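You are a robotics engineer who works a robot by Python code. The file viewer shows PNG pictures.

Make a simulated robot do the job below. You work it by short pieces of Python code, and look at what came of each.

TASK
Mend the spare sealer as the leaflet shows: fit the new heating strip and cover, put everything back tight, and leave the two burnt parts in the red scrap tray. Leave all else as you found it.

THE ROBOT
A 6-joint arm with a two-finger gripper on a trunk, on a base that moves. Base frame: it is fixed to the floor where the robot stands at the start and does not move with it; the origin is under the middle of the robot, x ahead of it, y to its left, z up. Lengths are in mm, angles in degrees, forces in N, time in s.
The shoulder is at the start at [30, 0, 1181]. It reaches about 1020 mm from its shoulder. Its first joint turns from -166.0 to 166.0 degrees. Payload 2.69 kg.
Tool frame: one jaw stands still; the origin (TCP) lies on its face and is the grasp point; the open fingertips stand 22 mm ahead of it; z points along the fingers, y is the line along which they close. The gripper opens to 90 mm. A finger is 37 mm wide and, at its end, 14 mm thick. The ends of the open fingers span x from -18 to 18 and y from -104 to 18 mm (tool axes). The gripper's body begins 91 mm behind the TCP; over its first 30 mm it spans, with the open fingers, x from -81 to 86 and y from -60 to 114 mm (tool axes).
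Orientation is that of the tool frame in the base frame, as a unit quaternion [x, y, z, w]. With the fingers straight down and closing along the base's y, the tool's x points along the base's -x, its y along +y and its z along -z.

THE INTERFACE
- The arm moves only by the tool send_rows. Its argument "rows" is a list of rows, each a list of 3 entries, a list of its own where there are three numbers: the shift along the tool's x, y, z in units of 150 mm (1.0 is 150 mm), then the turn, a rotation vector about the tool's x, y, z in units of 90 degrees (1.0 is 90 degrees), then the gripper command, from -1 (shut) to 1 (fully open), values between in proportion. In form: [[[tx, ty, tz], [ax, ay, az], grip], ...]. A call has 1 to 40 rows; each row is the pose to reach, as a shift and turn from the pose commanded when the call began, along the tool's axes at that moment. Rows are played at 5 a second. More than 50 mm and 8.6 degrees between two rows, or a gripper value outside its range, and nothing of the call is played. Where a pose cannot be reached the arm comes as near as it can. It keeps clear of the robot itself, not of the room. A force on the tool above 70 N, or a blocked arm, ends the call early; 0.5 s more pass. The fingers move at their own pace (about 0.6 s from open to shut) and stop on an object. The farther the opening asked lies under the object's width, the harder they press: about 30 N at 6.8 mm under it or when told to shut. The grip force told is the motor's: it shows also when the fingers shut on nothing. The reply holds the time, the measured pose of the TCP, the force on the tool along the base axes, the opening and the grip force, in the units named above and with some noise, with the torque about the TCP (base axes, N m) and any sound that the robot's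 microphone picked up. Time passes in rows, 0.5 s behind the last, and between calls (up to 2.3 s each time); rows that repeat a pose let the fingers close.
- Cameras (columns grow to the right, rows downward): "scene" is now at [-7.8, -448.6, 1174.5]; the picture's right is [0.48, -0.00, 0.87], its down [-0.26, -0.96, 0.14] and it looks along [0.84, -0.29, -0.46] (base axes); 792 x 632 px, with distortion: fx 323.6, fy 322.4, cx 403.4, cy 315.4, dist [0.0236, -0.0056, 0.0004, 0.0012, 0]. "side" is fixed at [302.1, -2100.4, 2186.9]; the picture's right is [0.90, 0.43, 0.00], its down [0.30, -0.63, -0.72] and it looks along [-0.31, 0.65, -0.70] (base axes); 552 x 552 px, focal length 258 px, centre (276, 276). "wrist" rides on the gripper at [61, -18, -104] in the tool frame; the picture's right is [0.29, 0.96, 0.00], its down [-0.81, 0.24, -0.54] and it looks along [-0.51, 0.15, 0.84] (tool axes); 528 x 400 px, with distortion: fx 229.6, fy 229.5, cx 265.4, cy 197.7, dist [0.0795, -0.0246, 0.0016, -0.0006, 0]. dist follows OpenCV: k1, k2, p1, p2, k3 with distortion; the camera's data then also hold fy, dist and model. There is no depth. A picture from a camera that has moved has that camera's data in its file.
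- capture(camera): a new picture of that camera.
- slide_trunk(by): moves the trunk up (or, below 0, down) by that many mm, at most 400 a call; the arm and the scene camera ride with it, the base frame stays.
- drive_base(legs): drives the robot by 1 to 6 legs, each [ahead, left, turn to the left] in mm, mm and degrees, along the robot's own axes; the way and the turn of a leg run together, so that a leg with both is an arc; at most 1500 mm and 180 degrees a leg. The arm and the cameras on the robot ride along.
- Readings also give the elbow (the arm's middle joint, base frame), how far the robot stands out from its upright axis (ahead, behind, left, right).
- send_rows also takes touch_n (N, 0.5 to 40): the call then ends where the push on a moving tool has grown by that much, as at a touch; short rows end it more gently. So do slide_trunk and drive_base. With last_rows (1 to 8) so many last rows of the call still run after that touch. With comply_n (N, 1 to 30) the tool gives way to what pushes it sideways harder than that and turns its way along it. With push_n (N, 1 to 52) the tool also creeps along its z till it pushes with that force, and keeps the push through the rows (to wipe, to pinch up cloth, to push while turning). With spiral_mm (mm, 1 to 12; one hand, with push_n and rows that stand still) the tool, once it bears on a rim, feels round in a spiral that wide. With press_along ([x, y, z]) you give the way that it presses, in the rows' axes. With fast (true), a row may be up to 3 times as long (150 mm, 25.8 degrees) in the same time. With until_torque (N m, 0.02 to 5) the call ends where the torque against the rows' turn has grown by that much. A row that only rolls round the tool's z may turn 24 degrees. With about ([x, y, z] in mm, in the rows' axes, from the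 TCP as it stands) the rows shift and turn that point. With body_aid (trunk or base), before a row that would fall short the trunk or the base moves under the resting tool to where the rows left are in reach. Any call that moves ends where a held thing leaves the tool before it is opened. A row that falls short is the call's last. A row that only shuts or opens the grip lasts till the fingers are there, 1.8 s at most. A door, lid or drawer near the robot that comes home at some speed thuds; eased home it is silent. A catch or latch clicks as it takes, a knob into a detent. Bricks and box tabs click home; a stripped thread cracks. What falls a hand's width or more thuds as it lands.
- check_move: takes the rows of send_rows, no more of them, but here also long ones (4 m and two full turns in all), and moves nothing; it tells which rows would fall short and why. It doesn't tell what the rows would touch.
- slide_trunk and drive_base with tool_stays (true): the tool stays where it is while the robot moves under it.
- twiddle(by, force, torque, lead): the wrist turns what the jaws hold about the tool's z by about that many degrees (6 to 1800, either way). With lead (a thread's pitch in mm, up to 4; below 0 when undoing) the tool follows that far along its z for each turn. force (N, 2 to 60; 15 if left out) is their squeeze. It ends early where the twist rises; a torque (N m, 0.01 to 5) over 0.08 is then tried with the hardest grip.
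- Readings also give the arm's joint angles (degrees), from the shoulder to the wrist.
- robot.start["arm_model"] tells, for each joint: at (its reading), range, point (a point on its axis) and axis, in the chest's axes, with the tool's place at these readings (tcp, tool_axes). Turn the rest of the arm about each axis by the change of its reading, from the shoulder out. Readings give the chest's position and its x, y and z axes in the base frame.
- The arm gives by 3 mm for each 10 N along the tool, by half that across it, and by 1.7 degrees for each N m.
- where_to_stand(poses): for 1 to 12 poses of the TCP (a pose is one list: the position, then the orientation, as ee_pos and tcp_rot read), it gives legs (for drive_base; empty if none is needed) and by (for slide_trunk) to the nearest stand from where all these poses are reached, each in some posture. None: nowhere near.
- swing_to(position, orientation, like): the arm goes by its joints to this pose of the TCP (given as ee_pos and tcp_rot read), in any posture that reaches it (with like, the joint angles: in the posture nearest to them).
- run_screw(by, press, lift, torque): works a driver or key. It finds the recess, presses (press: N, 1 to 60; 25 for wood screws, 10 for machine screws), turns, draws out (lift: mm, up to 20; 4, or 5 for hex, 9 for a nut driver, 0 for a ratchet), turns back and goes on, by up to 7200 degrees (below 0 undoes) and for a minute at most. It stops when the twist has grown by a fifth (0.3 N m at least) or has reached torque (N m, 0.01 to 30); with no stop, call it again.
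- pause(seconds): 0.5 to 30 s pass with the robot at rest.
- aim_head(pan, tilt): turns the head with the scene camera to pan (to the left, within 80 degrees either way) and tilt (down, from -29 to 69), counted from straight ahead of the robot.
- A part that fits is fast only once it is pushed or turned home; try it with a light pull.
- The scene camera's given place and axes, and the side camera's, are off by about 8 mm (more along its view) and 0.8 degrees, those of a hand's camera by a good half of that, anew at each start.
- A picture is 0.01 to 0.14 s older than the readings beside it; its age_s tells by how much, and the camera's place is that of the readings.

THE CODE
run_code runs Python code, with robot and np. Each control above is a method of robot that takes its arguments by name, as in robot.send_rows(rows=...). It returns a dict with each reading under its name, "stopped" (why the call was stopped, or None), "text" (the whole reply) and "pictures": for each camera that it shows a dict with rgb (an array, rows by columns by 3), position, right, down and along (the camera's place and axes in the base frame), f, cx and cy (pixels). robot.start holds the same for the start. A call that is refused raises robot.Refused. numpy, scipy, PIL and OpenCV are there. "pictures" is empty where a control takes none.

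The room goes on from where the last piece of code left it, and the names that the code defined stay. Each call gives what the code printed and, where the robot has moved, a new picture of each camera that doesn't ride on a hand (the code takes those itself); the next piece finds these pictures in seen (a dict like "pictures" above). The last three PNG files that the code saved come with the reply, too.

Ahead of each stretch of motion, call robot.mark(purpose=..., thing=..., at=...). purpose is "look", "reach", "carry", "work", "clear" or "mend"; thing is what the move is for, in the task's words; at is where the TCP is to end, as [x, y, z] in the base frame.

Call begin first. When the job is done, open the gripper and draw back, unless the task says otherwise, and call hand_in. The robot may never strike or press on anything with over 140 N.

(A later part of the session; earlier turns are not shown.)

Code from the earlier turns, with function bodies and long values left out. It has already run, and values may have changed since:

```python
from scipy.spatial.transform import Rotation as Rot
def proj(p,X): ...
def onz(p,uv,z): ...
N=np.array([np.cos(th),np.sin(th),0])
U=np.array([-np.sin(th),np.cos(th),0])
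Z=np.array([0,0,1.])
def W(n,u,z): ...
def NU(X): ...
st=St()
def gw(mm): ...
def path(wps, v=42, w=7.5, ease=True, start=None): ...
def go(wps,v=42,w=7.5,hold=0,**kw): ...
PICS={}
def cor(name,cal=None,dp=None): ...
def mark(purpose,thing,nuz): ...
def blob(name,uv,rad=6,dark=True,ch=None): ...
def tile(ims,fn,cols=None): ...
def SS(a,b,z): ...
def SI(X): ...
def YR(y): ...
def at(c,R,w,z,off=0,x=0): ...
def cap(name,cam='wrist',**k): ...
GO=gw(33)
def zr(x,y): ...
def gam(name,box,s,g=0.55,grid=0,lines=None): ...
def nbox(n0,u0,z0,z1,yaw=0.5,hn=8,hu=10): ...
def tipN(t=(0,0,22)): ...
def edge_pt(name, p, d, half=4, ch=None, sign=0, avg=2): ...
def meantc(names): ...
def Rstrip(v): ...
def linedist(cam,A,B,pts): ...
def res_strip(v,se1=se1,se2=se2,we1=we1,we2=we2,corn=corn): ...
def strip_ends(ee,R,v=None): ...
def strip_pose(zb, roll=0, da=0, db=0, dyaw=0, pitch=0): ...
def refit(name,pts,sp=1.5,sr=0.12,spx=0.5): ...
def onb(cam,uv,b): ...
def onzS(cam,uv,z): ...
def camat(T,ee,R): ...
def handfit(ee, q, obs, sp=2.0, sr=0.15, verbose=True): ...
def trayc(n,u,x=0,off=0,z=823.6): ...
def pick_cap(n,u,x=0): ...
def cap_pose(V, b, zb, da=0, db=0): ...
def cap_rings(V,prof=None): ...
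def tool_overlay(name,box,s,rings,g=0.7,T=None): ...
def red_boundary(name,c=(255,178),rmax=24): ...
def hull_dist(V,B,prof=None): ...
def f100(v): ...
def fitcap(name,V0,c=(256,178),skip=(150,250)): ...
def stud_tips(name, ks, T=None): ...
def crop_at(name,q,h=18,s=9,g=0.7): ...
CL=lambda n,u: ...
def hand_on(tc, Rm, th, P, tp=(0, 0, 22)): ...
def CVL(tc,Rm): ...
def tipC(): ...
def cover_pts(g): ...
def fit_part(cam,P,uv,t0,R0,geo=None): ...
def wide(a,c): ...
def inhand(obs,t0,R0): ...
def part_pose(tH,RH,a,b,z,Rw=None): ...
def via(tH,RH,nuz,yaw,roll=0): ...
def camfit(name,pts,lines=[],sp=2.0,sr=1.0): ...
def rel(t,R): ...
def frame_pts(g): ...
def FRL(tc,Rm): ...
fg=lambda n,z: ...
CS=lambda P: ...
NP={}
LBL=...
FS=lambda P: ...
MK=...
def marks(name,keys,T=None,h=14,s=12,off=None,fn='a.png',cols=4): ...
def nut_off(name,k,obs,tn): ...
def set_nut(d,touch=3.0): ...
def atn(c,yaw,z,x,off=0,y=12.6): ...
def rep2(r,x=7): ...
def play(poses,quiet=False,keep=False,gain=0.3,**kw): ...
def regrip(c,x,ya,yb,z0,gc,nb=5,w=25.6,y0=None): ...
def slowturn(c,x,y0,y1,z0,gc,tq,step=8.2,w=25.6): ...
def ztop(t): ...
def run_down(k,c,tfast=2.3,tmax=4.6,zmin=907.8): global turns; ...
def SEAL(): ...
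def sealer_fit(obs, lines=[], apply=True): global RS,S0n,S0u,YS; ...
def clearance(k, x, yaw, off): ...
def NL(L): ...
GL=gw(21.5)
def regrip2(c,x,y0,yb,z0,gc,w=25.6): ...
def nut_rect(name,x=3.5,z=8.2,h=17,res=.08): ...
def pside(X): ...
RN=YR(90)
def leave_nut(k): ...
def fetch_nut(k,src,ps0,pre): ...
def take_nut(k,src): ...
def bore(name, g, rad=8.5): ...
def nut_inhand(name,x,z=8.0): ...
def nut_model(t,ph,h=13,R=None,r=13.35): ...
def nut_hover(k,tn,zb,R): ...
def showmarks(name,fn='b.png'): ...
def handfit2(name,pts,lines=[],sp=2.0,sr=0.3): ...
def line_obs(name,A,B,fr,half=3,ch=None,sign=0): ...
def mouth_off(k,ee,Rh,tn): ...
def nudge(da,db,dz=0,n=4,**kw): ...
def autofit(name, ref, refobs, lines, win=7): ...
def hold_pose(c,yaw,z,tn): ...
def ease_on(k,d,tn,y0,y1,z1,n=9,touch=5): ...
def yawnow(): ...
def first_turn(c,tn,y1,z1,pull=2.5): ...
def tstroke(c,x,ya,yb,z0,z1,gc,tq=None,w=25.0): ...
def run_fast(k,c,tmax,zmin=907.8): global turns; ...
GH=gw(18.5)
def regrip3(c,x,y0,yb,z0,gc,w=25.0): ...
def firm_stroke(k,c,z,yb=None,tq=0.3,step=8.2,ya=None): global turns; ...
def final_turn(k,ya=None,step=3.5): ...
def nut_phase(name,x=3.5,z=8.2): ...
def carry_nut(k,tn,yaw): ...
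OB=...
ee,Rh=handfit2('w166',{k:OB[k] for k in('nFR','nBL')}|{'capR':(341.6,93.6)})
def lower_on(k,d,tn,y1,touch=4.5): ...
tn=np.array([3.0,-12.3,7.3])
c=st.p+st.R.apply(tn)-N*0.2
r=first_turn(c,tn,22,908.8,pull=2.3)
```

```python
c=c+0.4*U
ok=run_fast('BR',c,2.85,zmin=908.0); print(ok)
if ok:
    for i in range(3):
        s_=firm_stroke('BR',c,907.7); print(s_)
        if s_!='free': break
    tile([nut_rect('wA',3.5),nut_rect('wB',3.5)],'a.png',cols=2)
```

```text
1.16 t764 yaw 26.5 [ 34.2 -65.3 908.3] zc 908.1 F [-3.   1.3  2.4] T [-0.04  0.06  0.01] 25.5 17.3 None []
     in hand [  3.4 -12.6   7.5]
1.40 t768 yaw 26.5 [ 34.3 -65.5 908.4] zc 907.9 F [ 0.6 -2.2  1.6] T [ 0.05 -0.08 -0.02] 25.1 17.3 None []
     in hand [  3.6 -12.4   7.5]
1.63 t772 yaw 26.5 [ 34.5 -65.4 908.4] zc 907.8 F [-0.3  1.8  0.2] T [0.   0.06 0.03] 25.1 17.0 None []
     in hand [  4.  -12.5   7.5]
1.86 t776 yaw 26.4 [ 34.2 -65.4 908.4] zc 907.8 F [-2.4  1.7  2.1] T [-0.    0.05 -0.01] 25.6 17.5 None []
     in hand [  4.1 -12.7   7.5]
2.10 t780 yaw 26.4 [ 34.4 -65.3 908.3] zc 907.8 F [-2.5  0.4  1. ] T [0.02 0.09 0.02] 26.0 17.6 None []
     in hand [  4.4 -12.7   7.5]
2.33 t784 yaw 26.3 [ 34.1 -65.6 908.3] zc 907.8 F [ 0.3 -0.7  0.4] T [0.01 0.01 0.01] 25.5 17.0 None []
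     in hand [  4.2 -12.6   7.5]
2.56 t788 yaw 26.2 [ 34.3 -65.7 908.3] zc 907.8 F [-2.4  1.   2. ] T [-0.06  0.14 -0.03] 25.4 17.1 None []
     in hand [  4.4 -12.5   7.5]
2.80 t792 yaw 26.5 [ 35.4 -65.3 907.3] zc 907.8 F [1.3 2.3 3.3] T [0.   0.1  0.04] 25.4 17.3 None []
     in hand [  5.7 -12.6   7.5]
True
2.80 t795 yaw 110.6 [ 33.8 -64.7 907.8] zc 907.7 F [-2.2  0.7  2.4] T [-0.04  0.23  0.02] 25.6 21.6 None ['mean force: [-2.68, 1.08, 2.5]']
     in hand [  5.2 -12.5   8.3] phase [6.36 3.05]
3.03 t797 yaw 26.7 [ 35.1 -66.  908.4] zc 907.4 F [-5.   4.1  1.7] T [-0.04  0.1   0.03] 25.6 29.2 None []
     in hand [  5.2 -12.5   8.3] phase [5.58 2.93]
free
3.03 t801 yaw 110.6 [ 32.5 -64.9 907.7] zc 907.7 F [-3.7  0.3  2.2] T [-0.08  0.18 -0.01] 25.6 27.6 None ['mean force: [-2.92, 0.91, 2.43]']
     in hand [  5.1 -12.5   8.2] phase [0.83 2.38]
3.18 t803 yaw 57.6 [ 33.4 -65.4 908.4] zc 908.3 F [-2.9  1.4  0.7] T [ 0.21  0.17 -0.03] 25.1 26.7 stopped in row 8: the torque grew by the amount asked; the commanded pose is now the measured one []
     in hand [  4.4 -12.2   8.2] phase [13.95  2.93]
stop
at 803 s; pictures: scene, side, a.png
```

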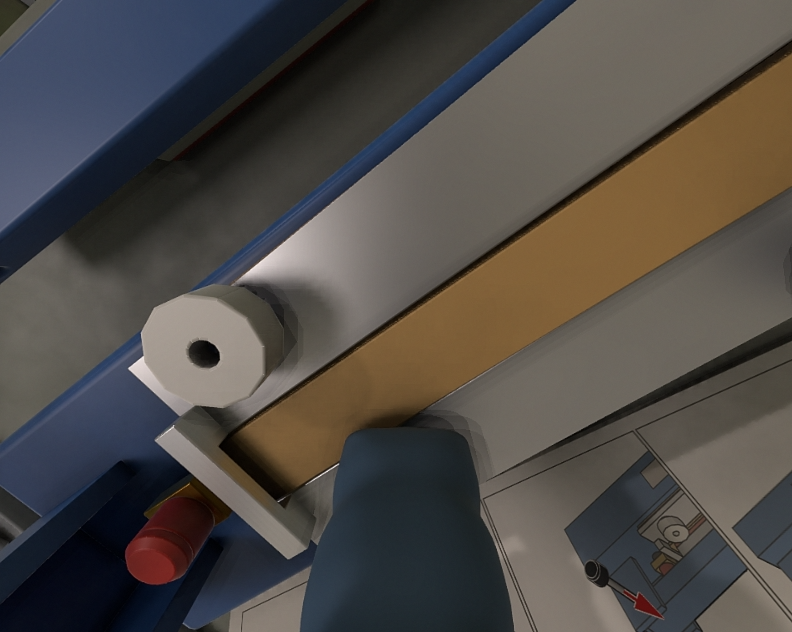

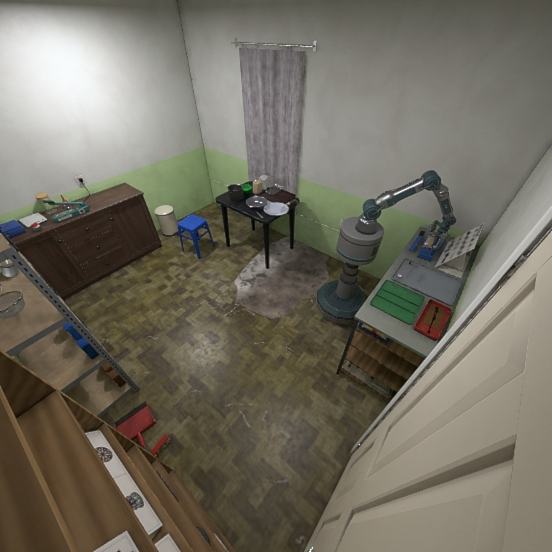

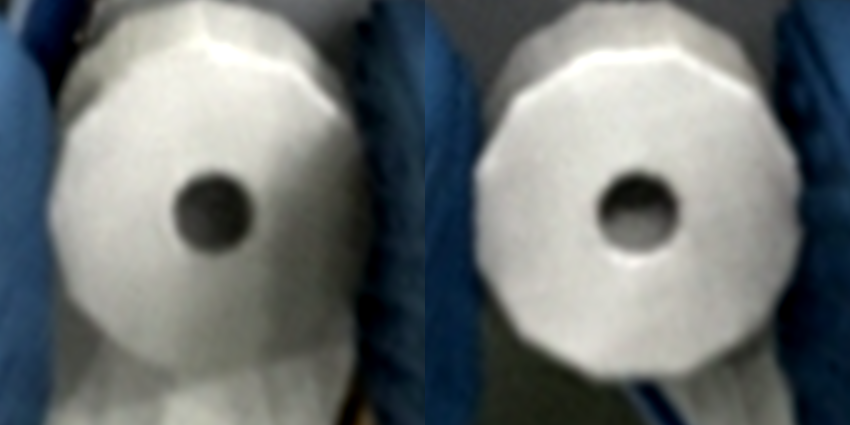

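```python
r=final_turn('BR',38,step=5)
if not r['stopped'] and r['grip_width']>23.5: r=final_turn('BR',22,step=5)
nut_rect('wB',3.5).save('a.png')
```

```text
3.18 t805 yaw 43.3 [ 32.1 -66.5 906.9] zc 908.3 F [-3.2  1.6  1.8] T [0.02 0.13 0.32] 25.8 28.7 None []
hand turned 15.3 phase [13.95  2.94] [-0.21  2.44] [  3.3 -12.6   9.4]
3.18 t806 yaw 27.4 [ 34.  -66.1 906.7] zc 908.3 F [-3.2 -0.3  1.9] T [-0.01  0.14  0.29] 25.4 26.1 None []
hand turned 16.0 phase [-0.24  2.54] [14.09  3.  ] [  3.9 -12.4   7.8]
at 806 s; pictures: scene, side, a.png
```

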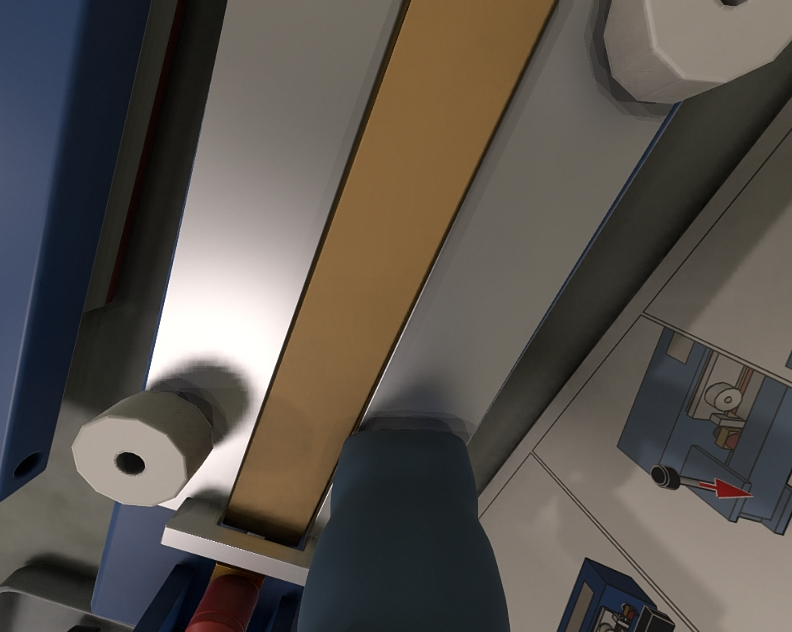

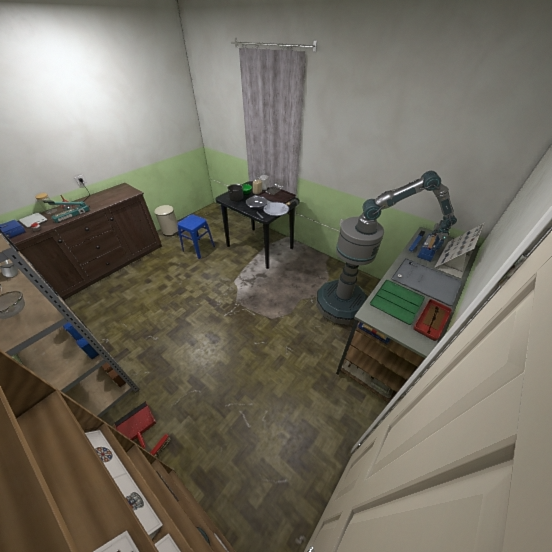

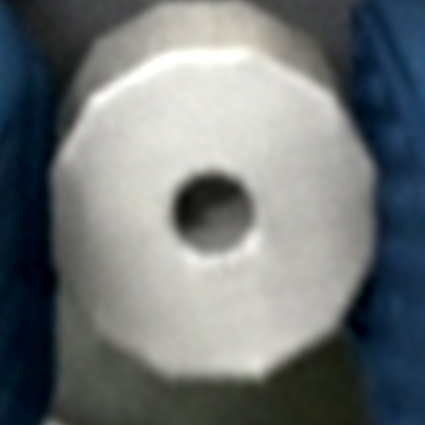

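```python
cap('w169')
ps0=leave_nut('BR'); p=ps0[-1][0]; q=NU(p)
r=play(ps0+path([(p+Z*32,st.R,GO)],v=22,start=ps0[-1],ease=False),quiet=True)
cap('w170')
NP['BL']=np.array([662.3,-297.2])
mark('reach',LBL['FL'],NU(at(W(*NP['BL'],0),RN,25.6,847.3,0,-3.5)))
ps=fetch_nut('FL','BL',[(st.p,st.R,GO)],[(W(q[0]-6,q[1]-14,970),YR(29),GO),(W(705,10,976),YR(52),GO),(W(665,-170,950),YR(82),GO)])[1:]
r=play(ps)
cap('w171'); cap('s171','scene')
g=proj(cor('w171'),[W(*NP['BL'],838.7)])[0]; b=bore('w171',blob('w171',g,7),7); print(g,b,NU(onz(cor('w171'),b,838.7)),NP['BL'])
gam('w171',(150,60,350,260),4,0.7,20).save('a.png')
```

```text
t 812.3 nuz [ 649.74 -300.87  871.2 ] cmd [ 647.83 -301.56  871.76] yaw 94.6 lean n 0.19 u -0.13 F [-0.05  0.19 -1.2 ] T [-0.    0.01  0.02] w 33.2 ff 0.1
[247.42 167.91] [247.33 168.  ] [ 662.34 -297.12  838.7 ] [ 662.3 -297.2]
at 812 s; pictures: scene, side, a.png
```

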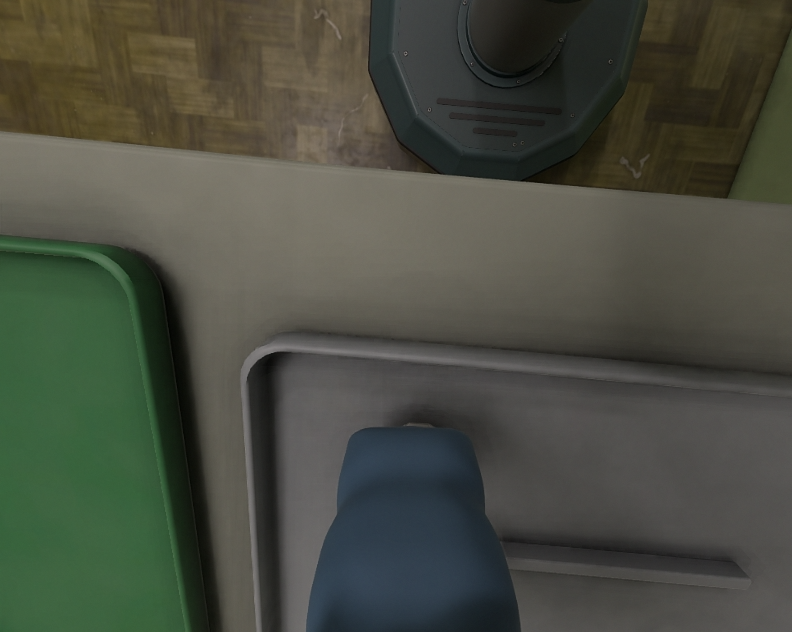

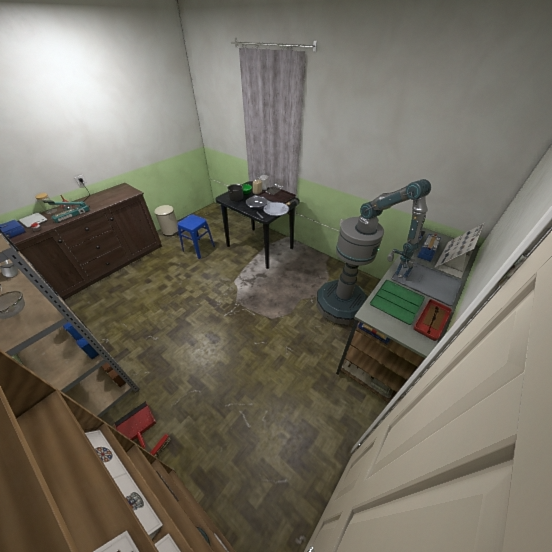

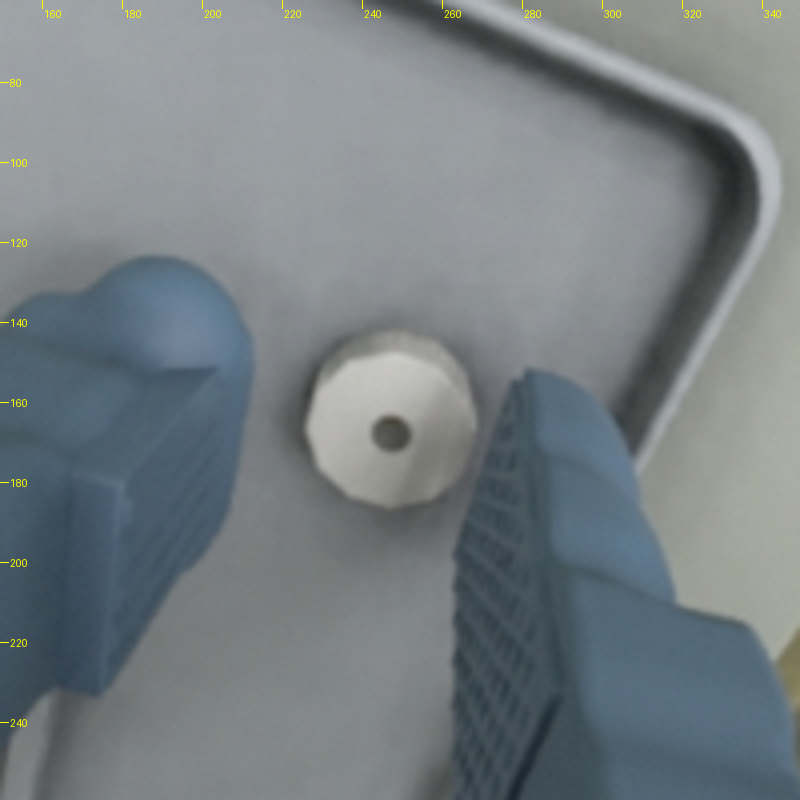

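```python
x=-3.5; c=W(*NP['BL'],0)
r=go([(at(c,RN,25.6,864,4.5,x),RN,GO),(at(c,RN,25.6,847.3,4.2,x),RN,GO)],v=9,touch_n=5,keep=True)
if not r['stopped']:
    g=at(c,RN,25.6,847.3,0.9,x)
    r=play([(g,RN,GO),(g,RN,gw(28)),(g,RN,GL),(g,RN,GL)],keep=True)
cap('w172'); tn=nut_inhand('w172',x,7.3); print(tn)
ph=nut_phase('w172',x,7.3); print(ph)
tile([gam('w172',(210,145,285,220),9,0.7,10),tool_overlay('w172',(210,145,285,220),9,nut_model(tn,ph[0]))],'a.png',cols=2)
```

```text
t 813.7 nuz [ 647.63 -301.51  848.9 ] cmd [ 645.61 -301.96  847.3 ] yaw 94.6 lean n 0.19 u -0.13 F [ 0.32 -0.02  0.4 ] T [-0.01  0.01 -0.04] w 33.2 ff 0.1
t 815.0 nuz [ 651.05 -301.56  848.6 ] cmd [ 648.9  -301.72  847.3 ] yaw 94.7 lean n 0.00 u 0.00 F [-0.8 -0.1  0.6] T [ 0.01 -0.01 -0.02] w 25.3 ff 17.8
   >> mean force: [0.33, 0.15, 0.08]
[ -2.91 -12.48   7.3 ]
(np.float64(-12.745203256977442), np.float64(2.2885785351877215))
at 815 s; pictures: scene, side, a.png
```

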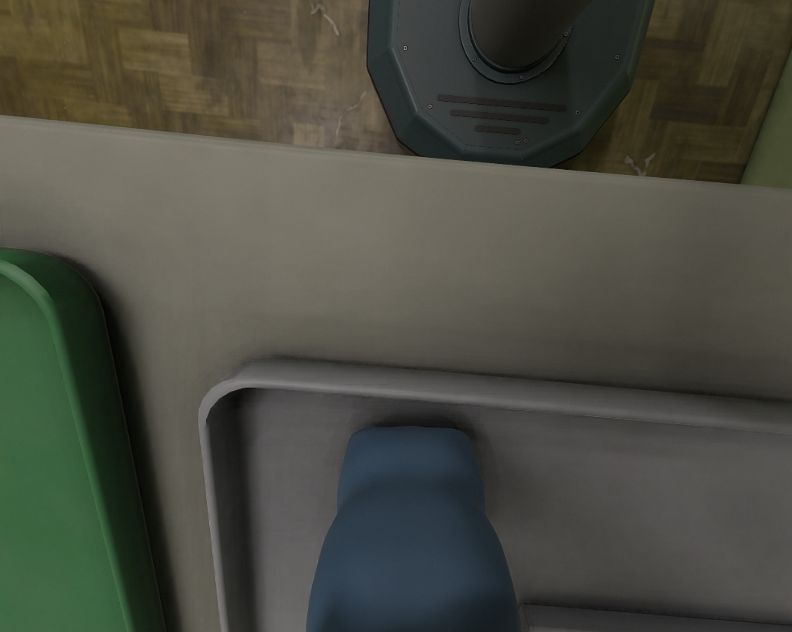

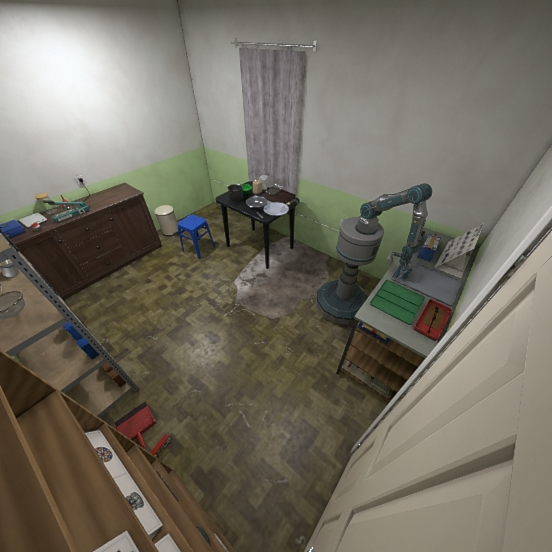

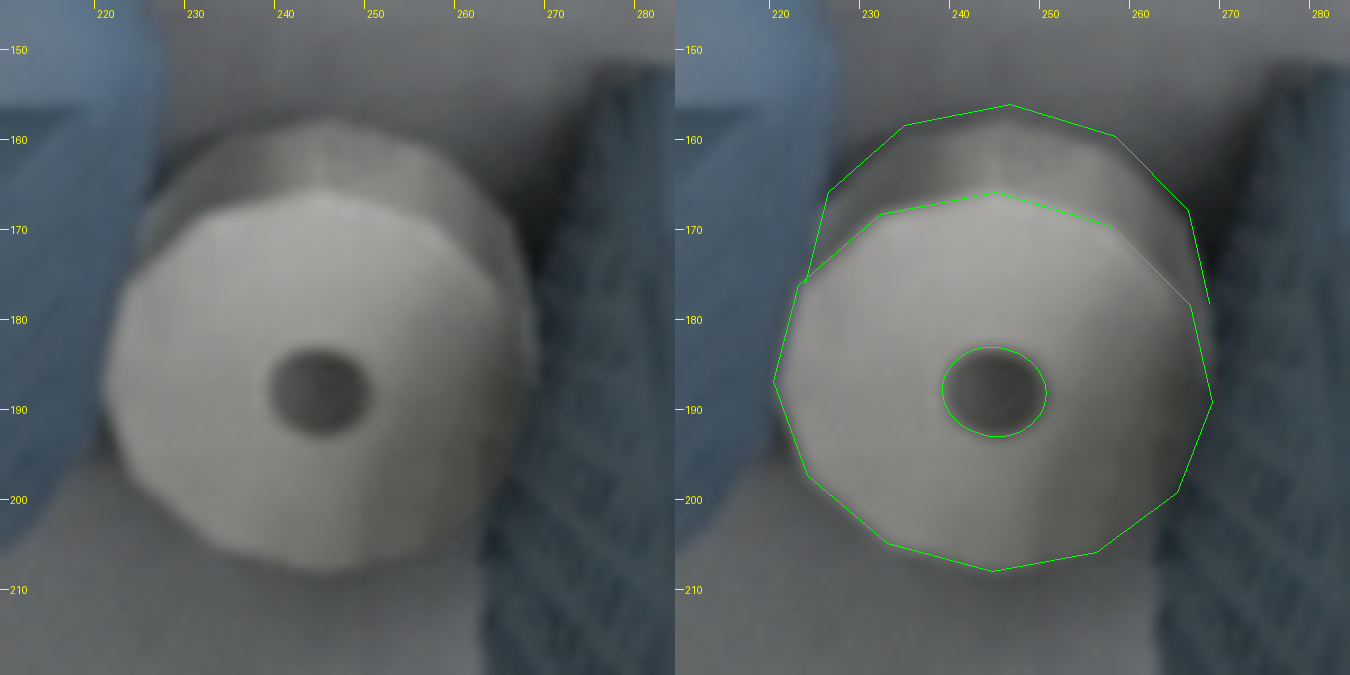

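```python
tn=nut_inhand('w172',-3.5,9.0); print(tn)
st.p=st.p+W(1.0,0,0.7)
r=carry_nut('FL',tn,88)
cap('w173'); print(nut_inhand('w173',-3.5,9.0),tn)
showmarks('w173')
marks('w173',['cFL','bFL','iFL','nBL','capL'],off=np.zeros(3),cols=5)
```

```text
[ -3.91 -12.37   9.  ]
t 819.9 nuz [678.24 267.68 921.8 ] cmd [678.72 267.88 922.99] yaw 92.6 lean n -0.02 u -0.41 F [-0.48 -0.95 -1.3 ] T [ 0.02  0.01 -0.02] w 25.3 ff 17.3
[ -3.87 -12.27   9.  ] [ -3.91 -12.37   9.  ]
at 820 s; pictures: scene, side, b.png, a.png
```

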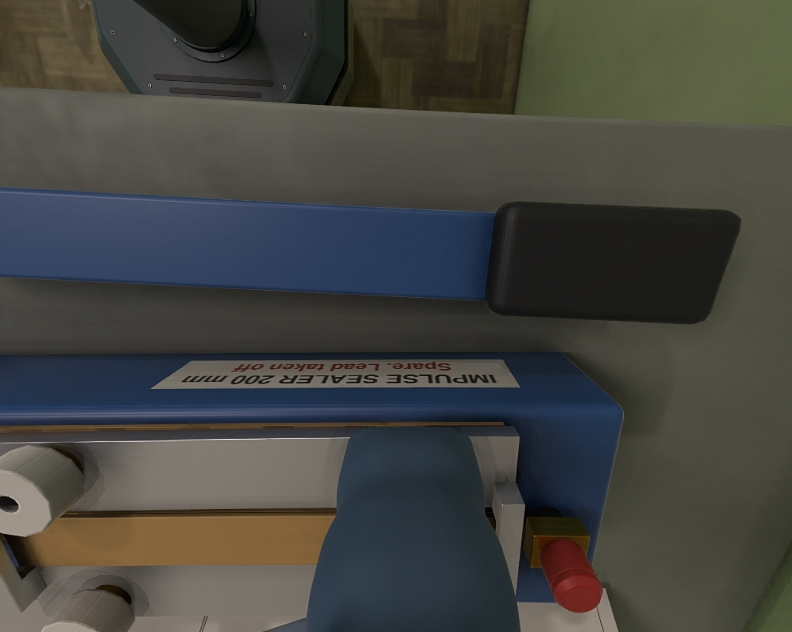

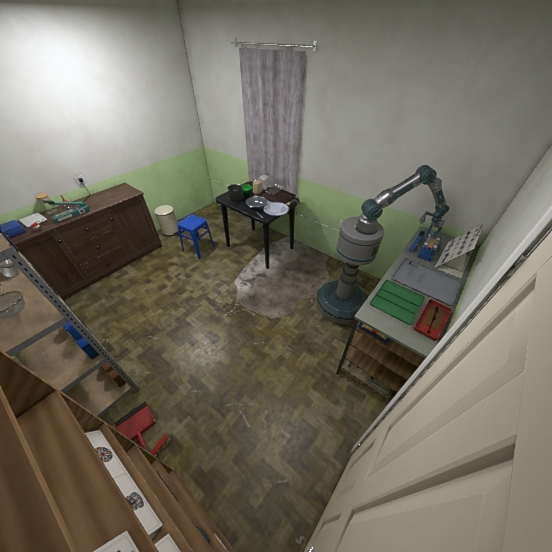

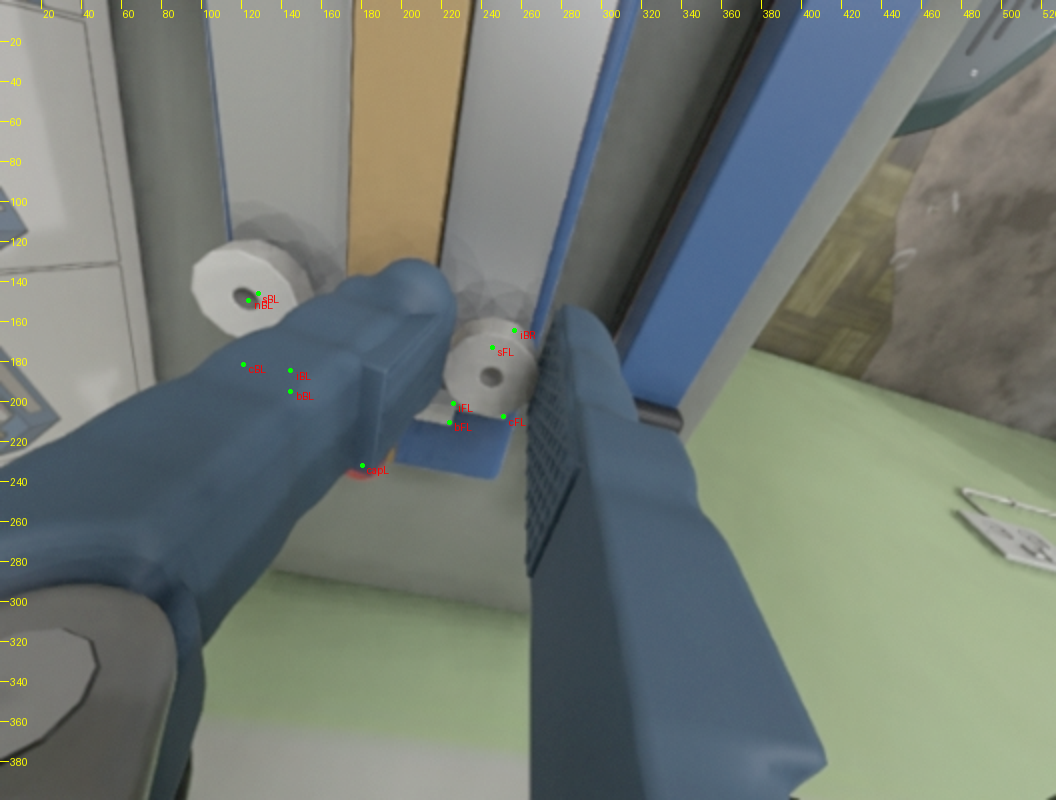

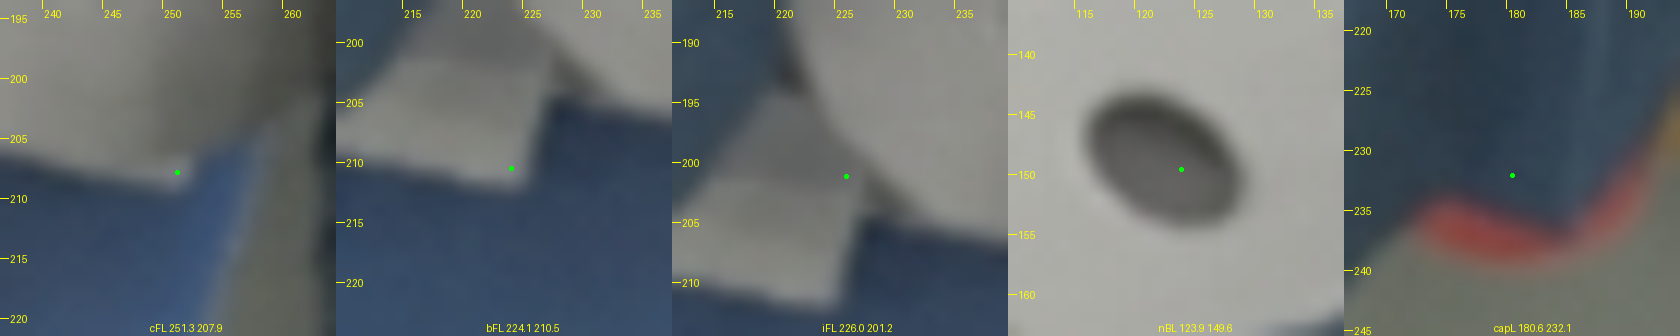

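```python
MK0=dict(MK)
for k_ in list(MK):
    if k_[0] in 'cbi' and not k_.startswith('cap'): MK[k_]=tuple(np.array(MK[k_])+[0,0.9,0])
L1=line_obs('w173','cFL','cFR',[.32,.4,.5,.6],ch=[1,0,-1]); L2=line_obs('w173','cBL','cBR',[.32,.4,.5,.6],ch=[1,0,-1])
print(L1,L2)
OB={'cFL':(252.2,209.7),'bFL':(225.1,212.5),'nBL':(122.4,148.9)}
ee,Rh=handfit2('w173',OB,[L1,L2]); d=mouth_off('FL',ee,Rh,tn)
ee,Rh=handfit2('w173',OB); d2=mouth_off('FL',ee,Rh,tn)
print(mouth_off('FL',np.array(PICS['w173']['ee']),Rot.from_quat(PICS['w173']['q']),tn))
```

```text
code111:13: RuntimeWarning: invalid value encountered in divide
  return np.array(p)+d*(w*t).sum()/w.sum()
('cFL', 'cFR', [array([274.67, 126.63]), array([282.4 ,  99.15]), array([293.4 ,  58.67]), array([306.94,   9.47])]) ('cBL', 'cBR', [array([112.21,  82.06]), array([108.4 ,  47.48]), array([nan, nan]), array([nan, nan])])
Traceback (most recent call last):
  File "code228", line 7, in <module>
    ee,Rh=handfit2('w173',OB,[L1,L2]); d=mouth_off('FL',ee,Rh,tn)
          ~~~~~~~~^^^^^^^^^^^^^^^^^^^
  File "code206", line 8, in handfit2
    f=least_squares(fn,np.zeros(6),jac=lambda v:np.stack([(fn(v+e*.02)-fn(v-e*.02))/.04 for e in np.eye(6)],1))
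ValueError: Residuals are not finite in the initial point.
at 820 s; pictures: none, as the robot has not moved
```

```python
L2=line_obs('w173','cBL','cBR',[.25,.32,.4,.45],ch=[1,0,-1])
ee,Rh=handfit2('w173',OB,[L1,L2]); d=mouth_off('FL',ee,Rh,tn)
ee,Rh=handfit2('w173',OB); d2=mouth_off('FL',ee,Rh,tn)
print(mouth_off('FL',np.array(PICS['w173']['ee']),Rot.from_quat(PICS['w173']['q']),tn))
```

```text
hand shift [ 0.42  0.98 -1.66] rot [-0.19 -0.26  0.07] res [-0.2 -0.2 -0.5 -0.3  1.3  0.2 -0.2 -0.  -0.1 -0.1  0.7  0.4  0.1  0.1]
nut mouth off [ -0.15   0.53 895.15]
hand shift [ 0.61  1.53 -2.67] rot [-0.03  0.    0.04] res [ 0.  -0.2 -0.4 -0.1  0.2  0.2]
nut mouth off [ -0.02   1.13 894.09]
nut mouth off [ -0.74  -0.34 896.76]
[ -0.74  -0.34 896.76]
at 820 s; pictures: none, as the robot has not moved
```

```python
mark('work',LBL['FL'],NU(hold_pose(SS(-34,65,0),26,907.8,tn)[0]))
r=lower_on('FL',np.array([-0.15,0.6,895.4]),tn,105)
cap('w174'); t_=nut_inhand('w174',-3.5,9.0); print(t_, nut_phase('w174',-3.5,9.0))
```

```text
t 821.7 nuz [676.81 266.8  920.9 ] cmd [676.81 266.8  920.9 ] yaw 95.9 lean n 0.12 u -0.22 F [-0.88  0.6   0.3 ] T [-0.01 -0.02 -0.04] w 25.3 ff 16.7
   >> stopped in row 7: the force on the tool changed by as much as was asked; the commanded pose now lies on the row's line, as far along as the tool got
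mouth z 894.5
[ -3.87 -12.29   9.  ] (np.float64(-12.710860872372832), np.float64(1.666814773280862))
at 822 s; pictures: scene, side
```

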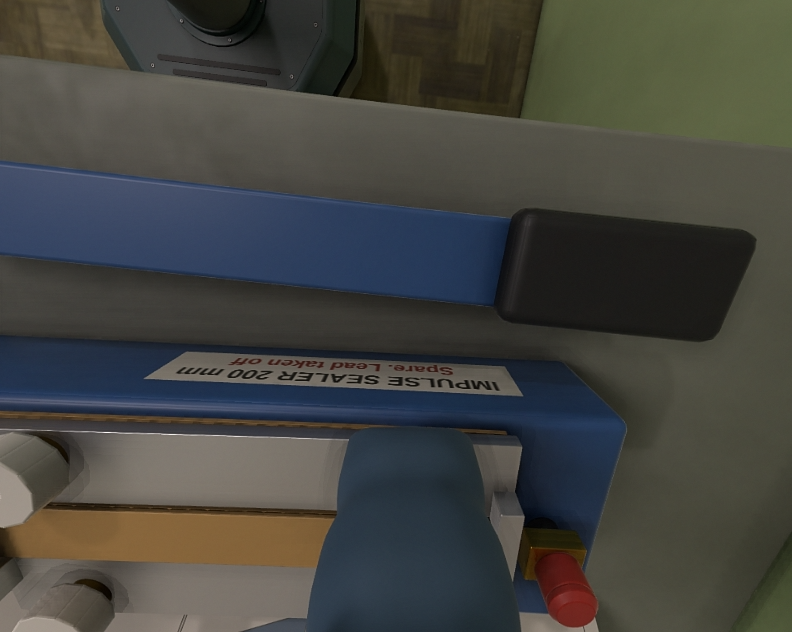

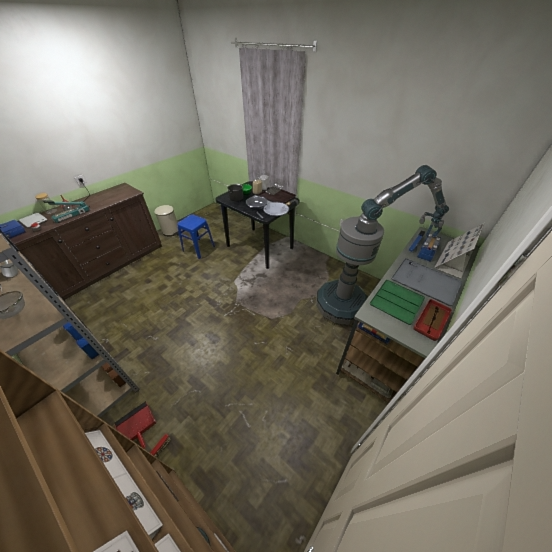

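```python
ee,Rh=autofit('w174','w173',OB,[('cFL','cFR',[.32,.4,.5,.58],3,[1,0,-1]),('cBL','cBR',[.25,.32,.4],3,[1,0,-1])]); d=mouth_off('FL',ee,Rh,tn)
print(mouth_off('FL',np.array(PICS['w174']['ee']),Rot.from_quat(PICS['w174']['q']),tn))
marks('w174',['cFL','bFL','nBL'],off=np.zeros(3),cols=5)
```

```text
['cFL', 'bFL', 'nBL']
hand shift [ 1.08  1.22 -2.07] rot [-0.41 -0.37 -0.33] res [-0.6 -0.5 -1.1 -0.9  1.5  0.6 -0.2 -0.2 -0.1 -0.6  0.5  0.4  0.5]
nut mouth off [ -1.05   0.54 893.88]
nut mouth off [ -2.38  -0.33 895.91]
[ -2.38  -0.33 895.91]
at 822 s; pictures: a.png
```

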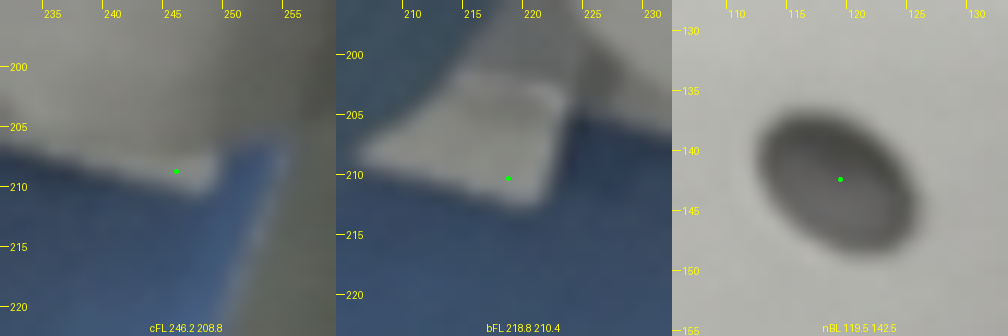

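```python
c,r=ease_on('FL',np.array([-1.25,0.7]),tn,yawnow(),106,911.4,touch=5)
cap('w175'); print(nut_inhand('w175',-3.5,9.0), nut_phase('w175',-3.5,9.0))
```

```text
t 824.1 nuz [680.15 263.84 911.1 ] cmd [679.86 263.48 911.67] yaw 108.9 lean n -0.16 u -0.05 F [ 1.97  2.37 -1.9 ] T [-0.04  0.01  0.04] w 25.3 ff 17.7
   >> stopped in row 9: the force on the tool changed by as much as was asked; the commanded pose now lies on the row's line, as far along as the tool got
[ -4.17 -12.38   9.  ] (np.float64(-12.323766645336272), np.float64(3.3285098996344518))
at 824 s; pictures: scene, side
```

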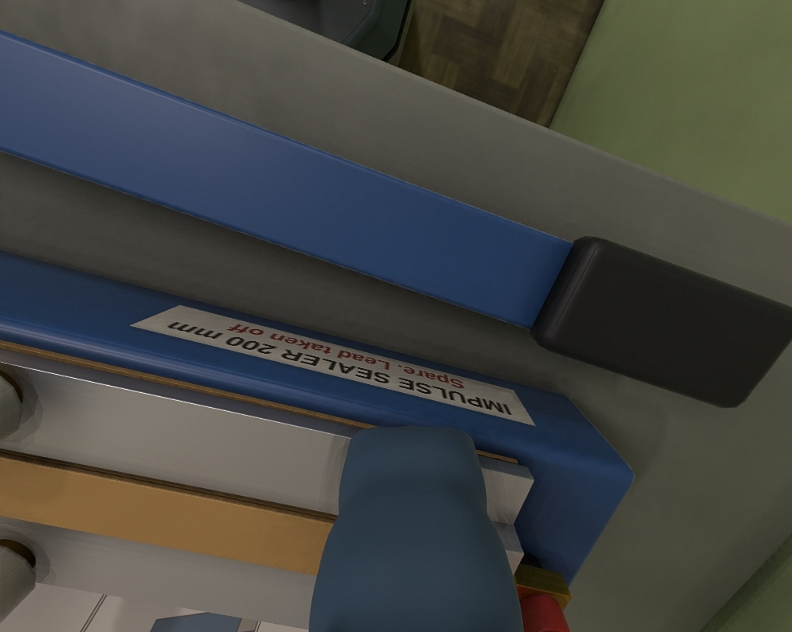

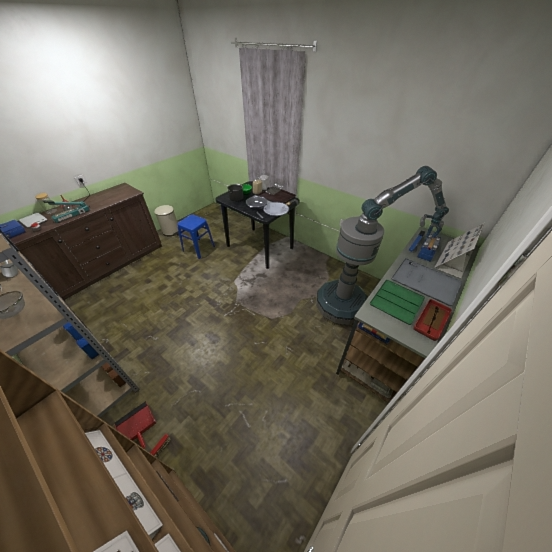

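```python
tn=np.array([-4.1,-12.35,9.0]); c=st.p+st.R.apply(tn)+N*0.3+U*0.4; print(SI(c))
r=first_turn(c,tn,26,910.5,pull=2.3); turns=0.22; c[2]=0
cap('w176'); print(nut_inhand('w176',-3.5,9.0))
if not r['stopped'] and r['force'][2]<-3: print(run_fast('FL',c,0.95))
```

```text
[-34.68  64.44 902.63]
t 826.5 nuz [680.46 280.33 910.6 ] cmd [680.72 280.35 910.5 ] yaw 29.7 lean n 0.36 u 0.02 F [-0.78  1.04  3.8 ] T [-0.    0.09  0.01] w 25.3 ff 17.4
t 827.3 nuz [680.49 280.23 910.6 ] cmd [680.72 280.35 912.8 ] yaw 29.8 lean n 0.28 u 0.24 F [ 1.36  3.55 -3.6 ] T [0.06 0.1  0.03] w 25.3 ff 17.4
   >> mean force: [1.72, 2.56, -2.59]
[ -4.05 -12.48   9.  ]
0.44 t832 yaw 29.8 [-33.6  64.3 907. ] zc 908.9 F [2.2 1.5 0.4] T [ 0.06 -0.04  0.06] 25.7 18.3 None []
     in hand [ -3.7 -12.6   7.5]
0.66 t837 yaw 29.9 [-33.8  64.4 907. ] zc 908.7 F [1.  4.3 0.6] T [ 0.02 -0.    0.1 ] 25.7 17.2 None []
     in hand [ -3.7 -12.7   7.5]
0.89 t840 yaw 29.9 [-34.7  64.7 908.3] zc 908.4 F [-1.   1.7  0. ] T [-0.08  0.05  0.  ] 25.0 17.4 None []
     in hand [ -4.4 -12.4   7.5]
True
at 840 s; pictures: scene, side
```

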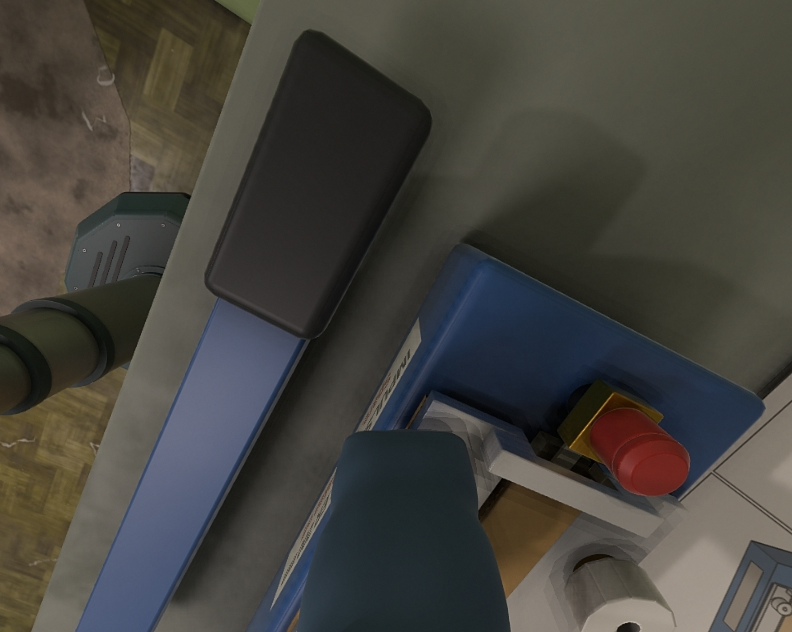

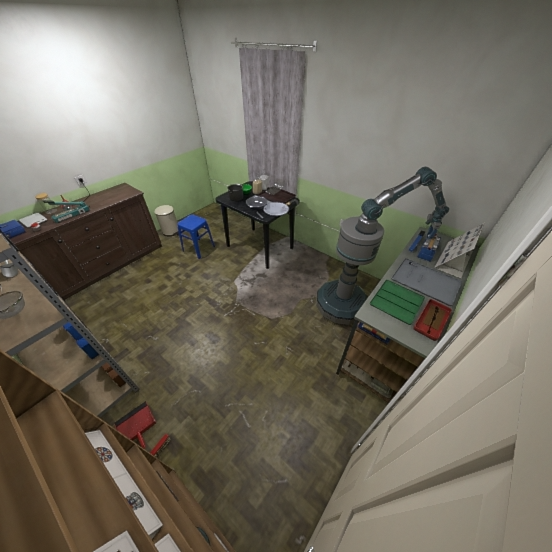

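```python
ok=run_fast('FL',c,2.92,zmin=908.2); print(ok)
if ok:
    for i in range(3):
        s_=firm_stroke('FL',c,907.8); print(s_)
        if s_!='free': break
    tile([nut_rect('wA',-3.5),nut_rect('wB',-3.5)],'a.png',cols=2)
```

```text
1.11 t845 yaw 29.9 [-32.9  65.9 908.5] zc 908.2 F [1.9 2.5 0.4] T [-0.01  0.05  0.03] 25.6 17.2 None []
     in hand [ -2.2 -12.6   7.5]
1.33 t849 yaw 30.1 [-34.8  65.8 908.5] zc 908.0 F [0.4 0.  1.3] T [-0.02  0.06 -0.02] 25.9 17.1 None []
     in hand [ -3.8 -12.7   7.5]
1.55 t853 yaw 30.0 [-33.4  65.6 906.4] zc 908.0 F [-1.9  2.  -0.7] T [ 0.07 -0.04  0.04] 25.0 17.0 None []
     in hand [ -3.5 -12.4   7.5]
1.78 t857 yaw 30.0 [-33.4  65.2 908.1] zc 908.0 F [1.6 2.7 0.1] T [-0.04 -0.04  0.02] 25.6 17.5 None []
     in hand [ -3.9 -12.6   7.5]
2.00 t861 yaw 30.0 [-34.8  65.5 907.6] zc 908.0 F [-0.8  3.2 -0.3] T [0.01 0.   0.06] 25.6 16.9 None []
     in hand [ -2.5 -12.8   7.5]
2.22 t866 yaw 29.9 [-33.5  64.7 906.6] zc 908.0 F [-0.6 -1.1 -0.5] T [ 0.06 -0.04  0.02] 25.0 17.6 None []
     in hand [ -3.7 -12.5   7.5]
2.44 t870 yaw 30.0 [-33.8  64.4 908.6] zc 908.0 F [0.2 2.3 1. ] T [0.06 0.05 0.13] 25.3 17.1 None []
     in hand [ -2.1 -12.7   7.5]
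2.66 t874 yaw 29.8 [-34.9  64.7 907.6] zc 908.0 F [-4.1  1.8  0.9] T [ 0.06 -0.04 -0.04] 25.3 17.6 None []
     in hand [ -2.7 -12.8   7.5]
2.89 t879 yaw 29.9 [-34.4  64.7 907.6] zc 908.0 F [0.4 4.2 0.4] T [-0.05 -0.02  0.08] 25.0 16.8 None []
     in hand [ -2.1 -12.6   7.5]
True
2.89 t883 yaw 109.9 [-34.5  65.7 907.5] zc 907.8 F [0.8 3.1 0.3] T [0.01 0.04 0.02] 25.0 28.8 None ['mean force: [0.82, 1.17, -0.21]']
     in hand [ -3.  -12.5   8. ] phase [10.64  2.19]
3.06 t885 yaw 46.8 [-35.   63.8 908.1] zc 908.2 F [0.1 0.7 0. ] T [ 0.12 -0.01 -0.21] 25.0 28.6 stopped in row 9: the torque grew by the amount asked; the commanded pose is now the measured one []
     in hand [ -3.2 -12.4   8. ] phase [11.52  2.16]
stop
at 885 s; pictures: scene, side, a.png
```

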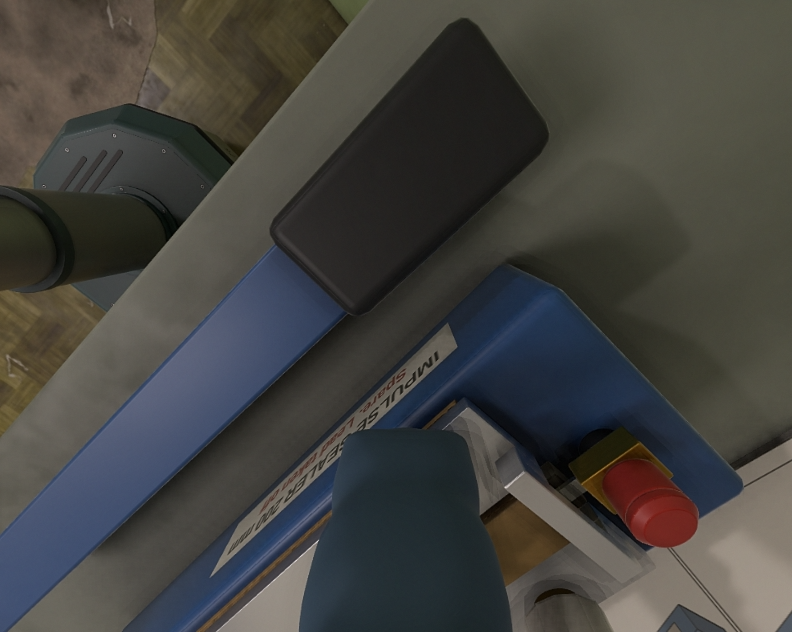

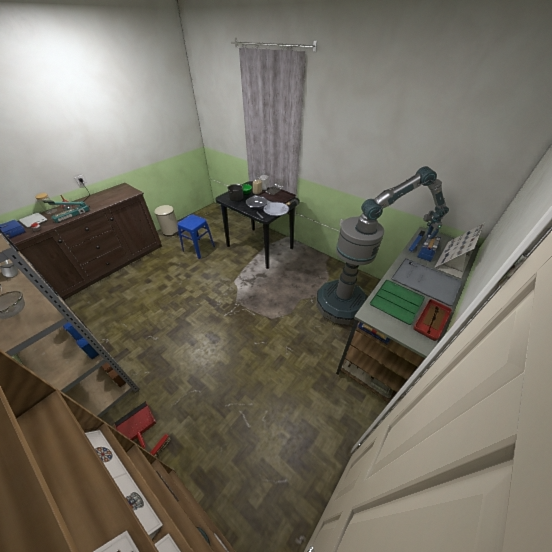

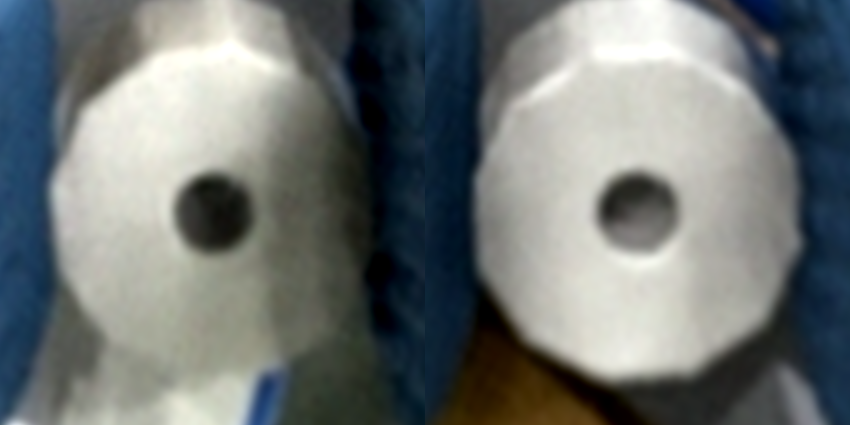

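```python
def world_phase(x):
    r=st.last; yt=NU(Rot.from_quat(r['tcp_rot']).apply([0,1,0])); return np.degrees(np.arctan2(-yt[0],yt[1]))-nut_phase('wB',x,8.3)[0]
def wrap30(a): return (a+5)%30-5
x=-3.5
w0=world_phase(x); r=final_turn('FL',26,step=5.6); w1=world_phase(x); print('nut turned',round(wrap30(w0-w1),1))
if wrap30(w0-w1)>2.5 and not r['stopped']:
    r=regrip3(c,x,yawnow(),86,907.6,GH); rep2(r,x); cap('wB'); print(nut_inhand('wB',x,8.3)); w0=world_phase(x)
    if not r['stopped'] and r['grip_width']>23.5:
        for ya_ in(66,46,26):
            r=final_turn('FL',ya_,step=6.7); w1=world_phase(x); dn=wrap30(w0-w1); print('nut turned',round(dn,1)); w0=w1
            if r['stopped'] or dn<2: break
nut_rect('wB',x).save('a.png')
```

```text
3.06 t886 yaw 31.2 [-35.   66.1 907.5] zc 908.2 F [-0.3 -1.1  2.4] T [0.06 0.09 0.3 ] 25.6 29.7 None []
hand turned 16.5 phase [11.51  2.19] [0.92 1.6 ] [ -3.8 -12.6   9.1]
nut turned 4.9
3.06 t890 yaw 90.9 [-33.9  65.9 907.1] zc 907.6 F [-1.9 -0.7  1.7] T [0.06 0.25 0.01] 25.6 26.5 None ['mean force: [-2.9, 0.02, 1.92]']
[ -2.74 -12.45   8.3 ]
3.06 t891 yaw 71.1 [-35.5  64.  906.9] zc 907.6 F [-2.5 -1.7  0.3] T [-0.07  0.16  0.3 ] 25.2 25.0 None []
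hand turned 20.0 phase [3.67 2.23] [14.92  2.51] [ -4.2 -12.2   8. ]
nut turned 1.0
at 891 s; pictures: scene, side, a.png
```

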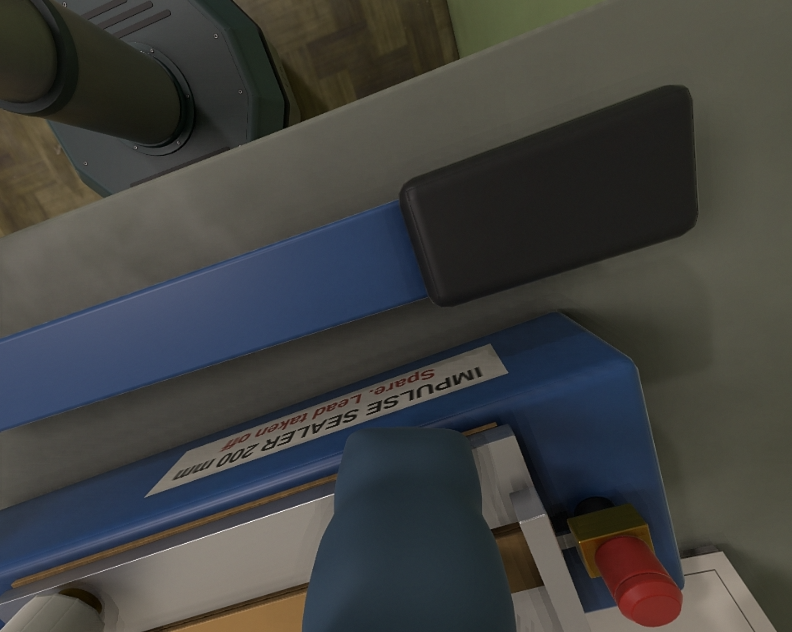

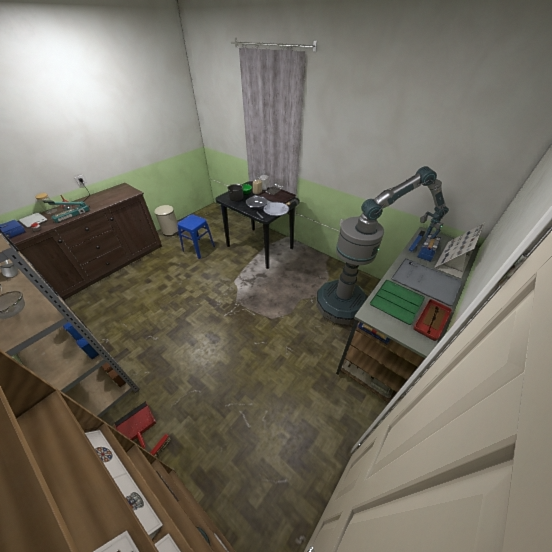

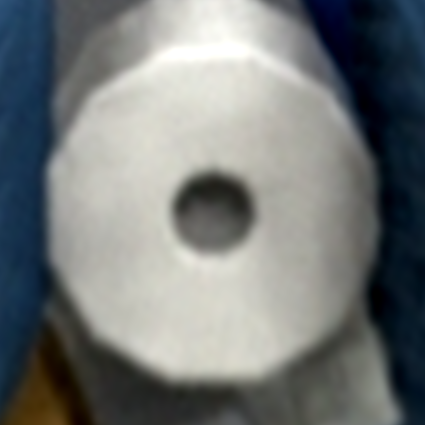

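```python
GH=gw(14)
w0=world_phase(x); r=final_turn('FL',46,step=6.7); w1=world_phase(x); print('nut turned',round(wrap30(w0-w1),1))
nut_rect('wB',x).save('a.png')
```

```text
3.06 t892 yaw 51.0 [-33.8  65.2 907.4] zc 907.6 F [-5.2  0.4  0.2] T [0.04 0.17 0.2 ] 25.5 26.5 None []
hand turned 20.0 phase [14.89  2.54] [-5.98  2.49] [ -3.1 -12.6   7.8]
nut turned -1.0
at 892 s; pictures: scene, side, a.png
```

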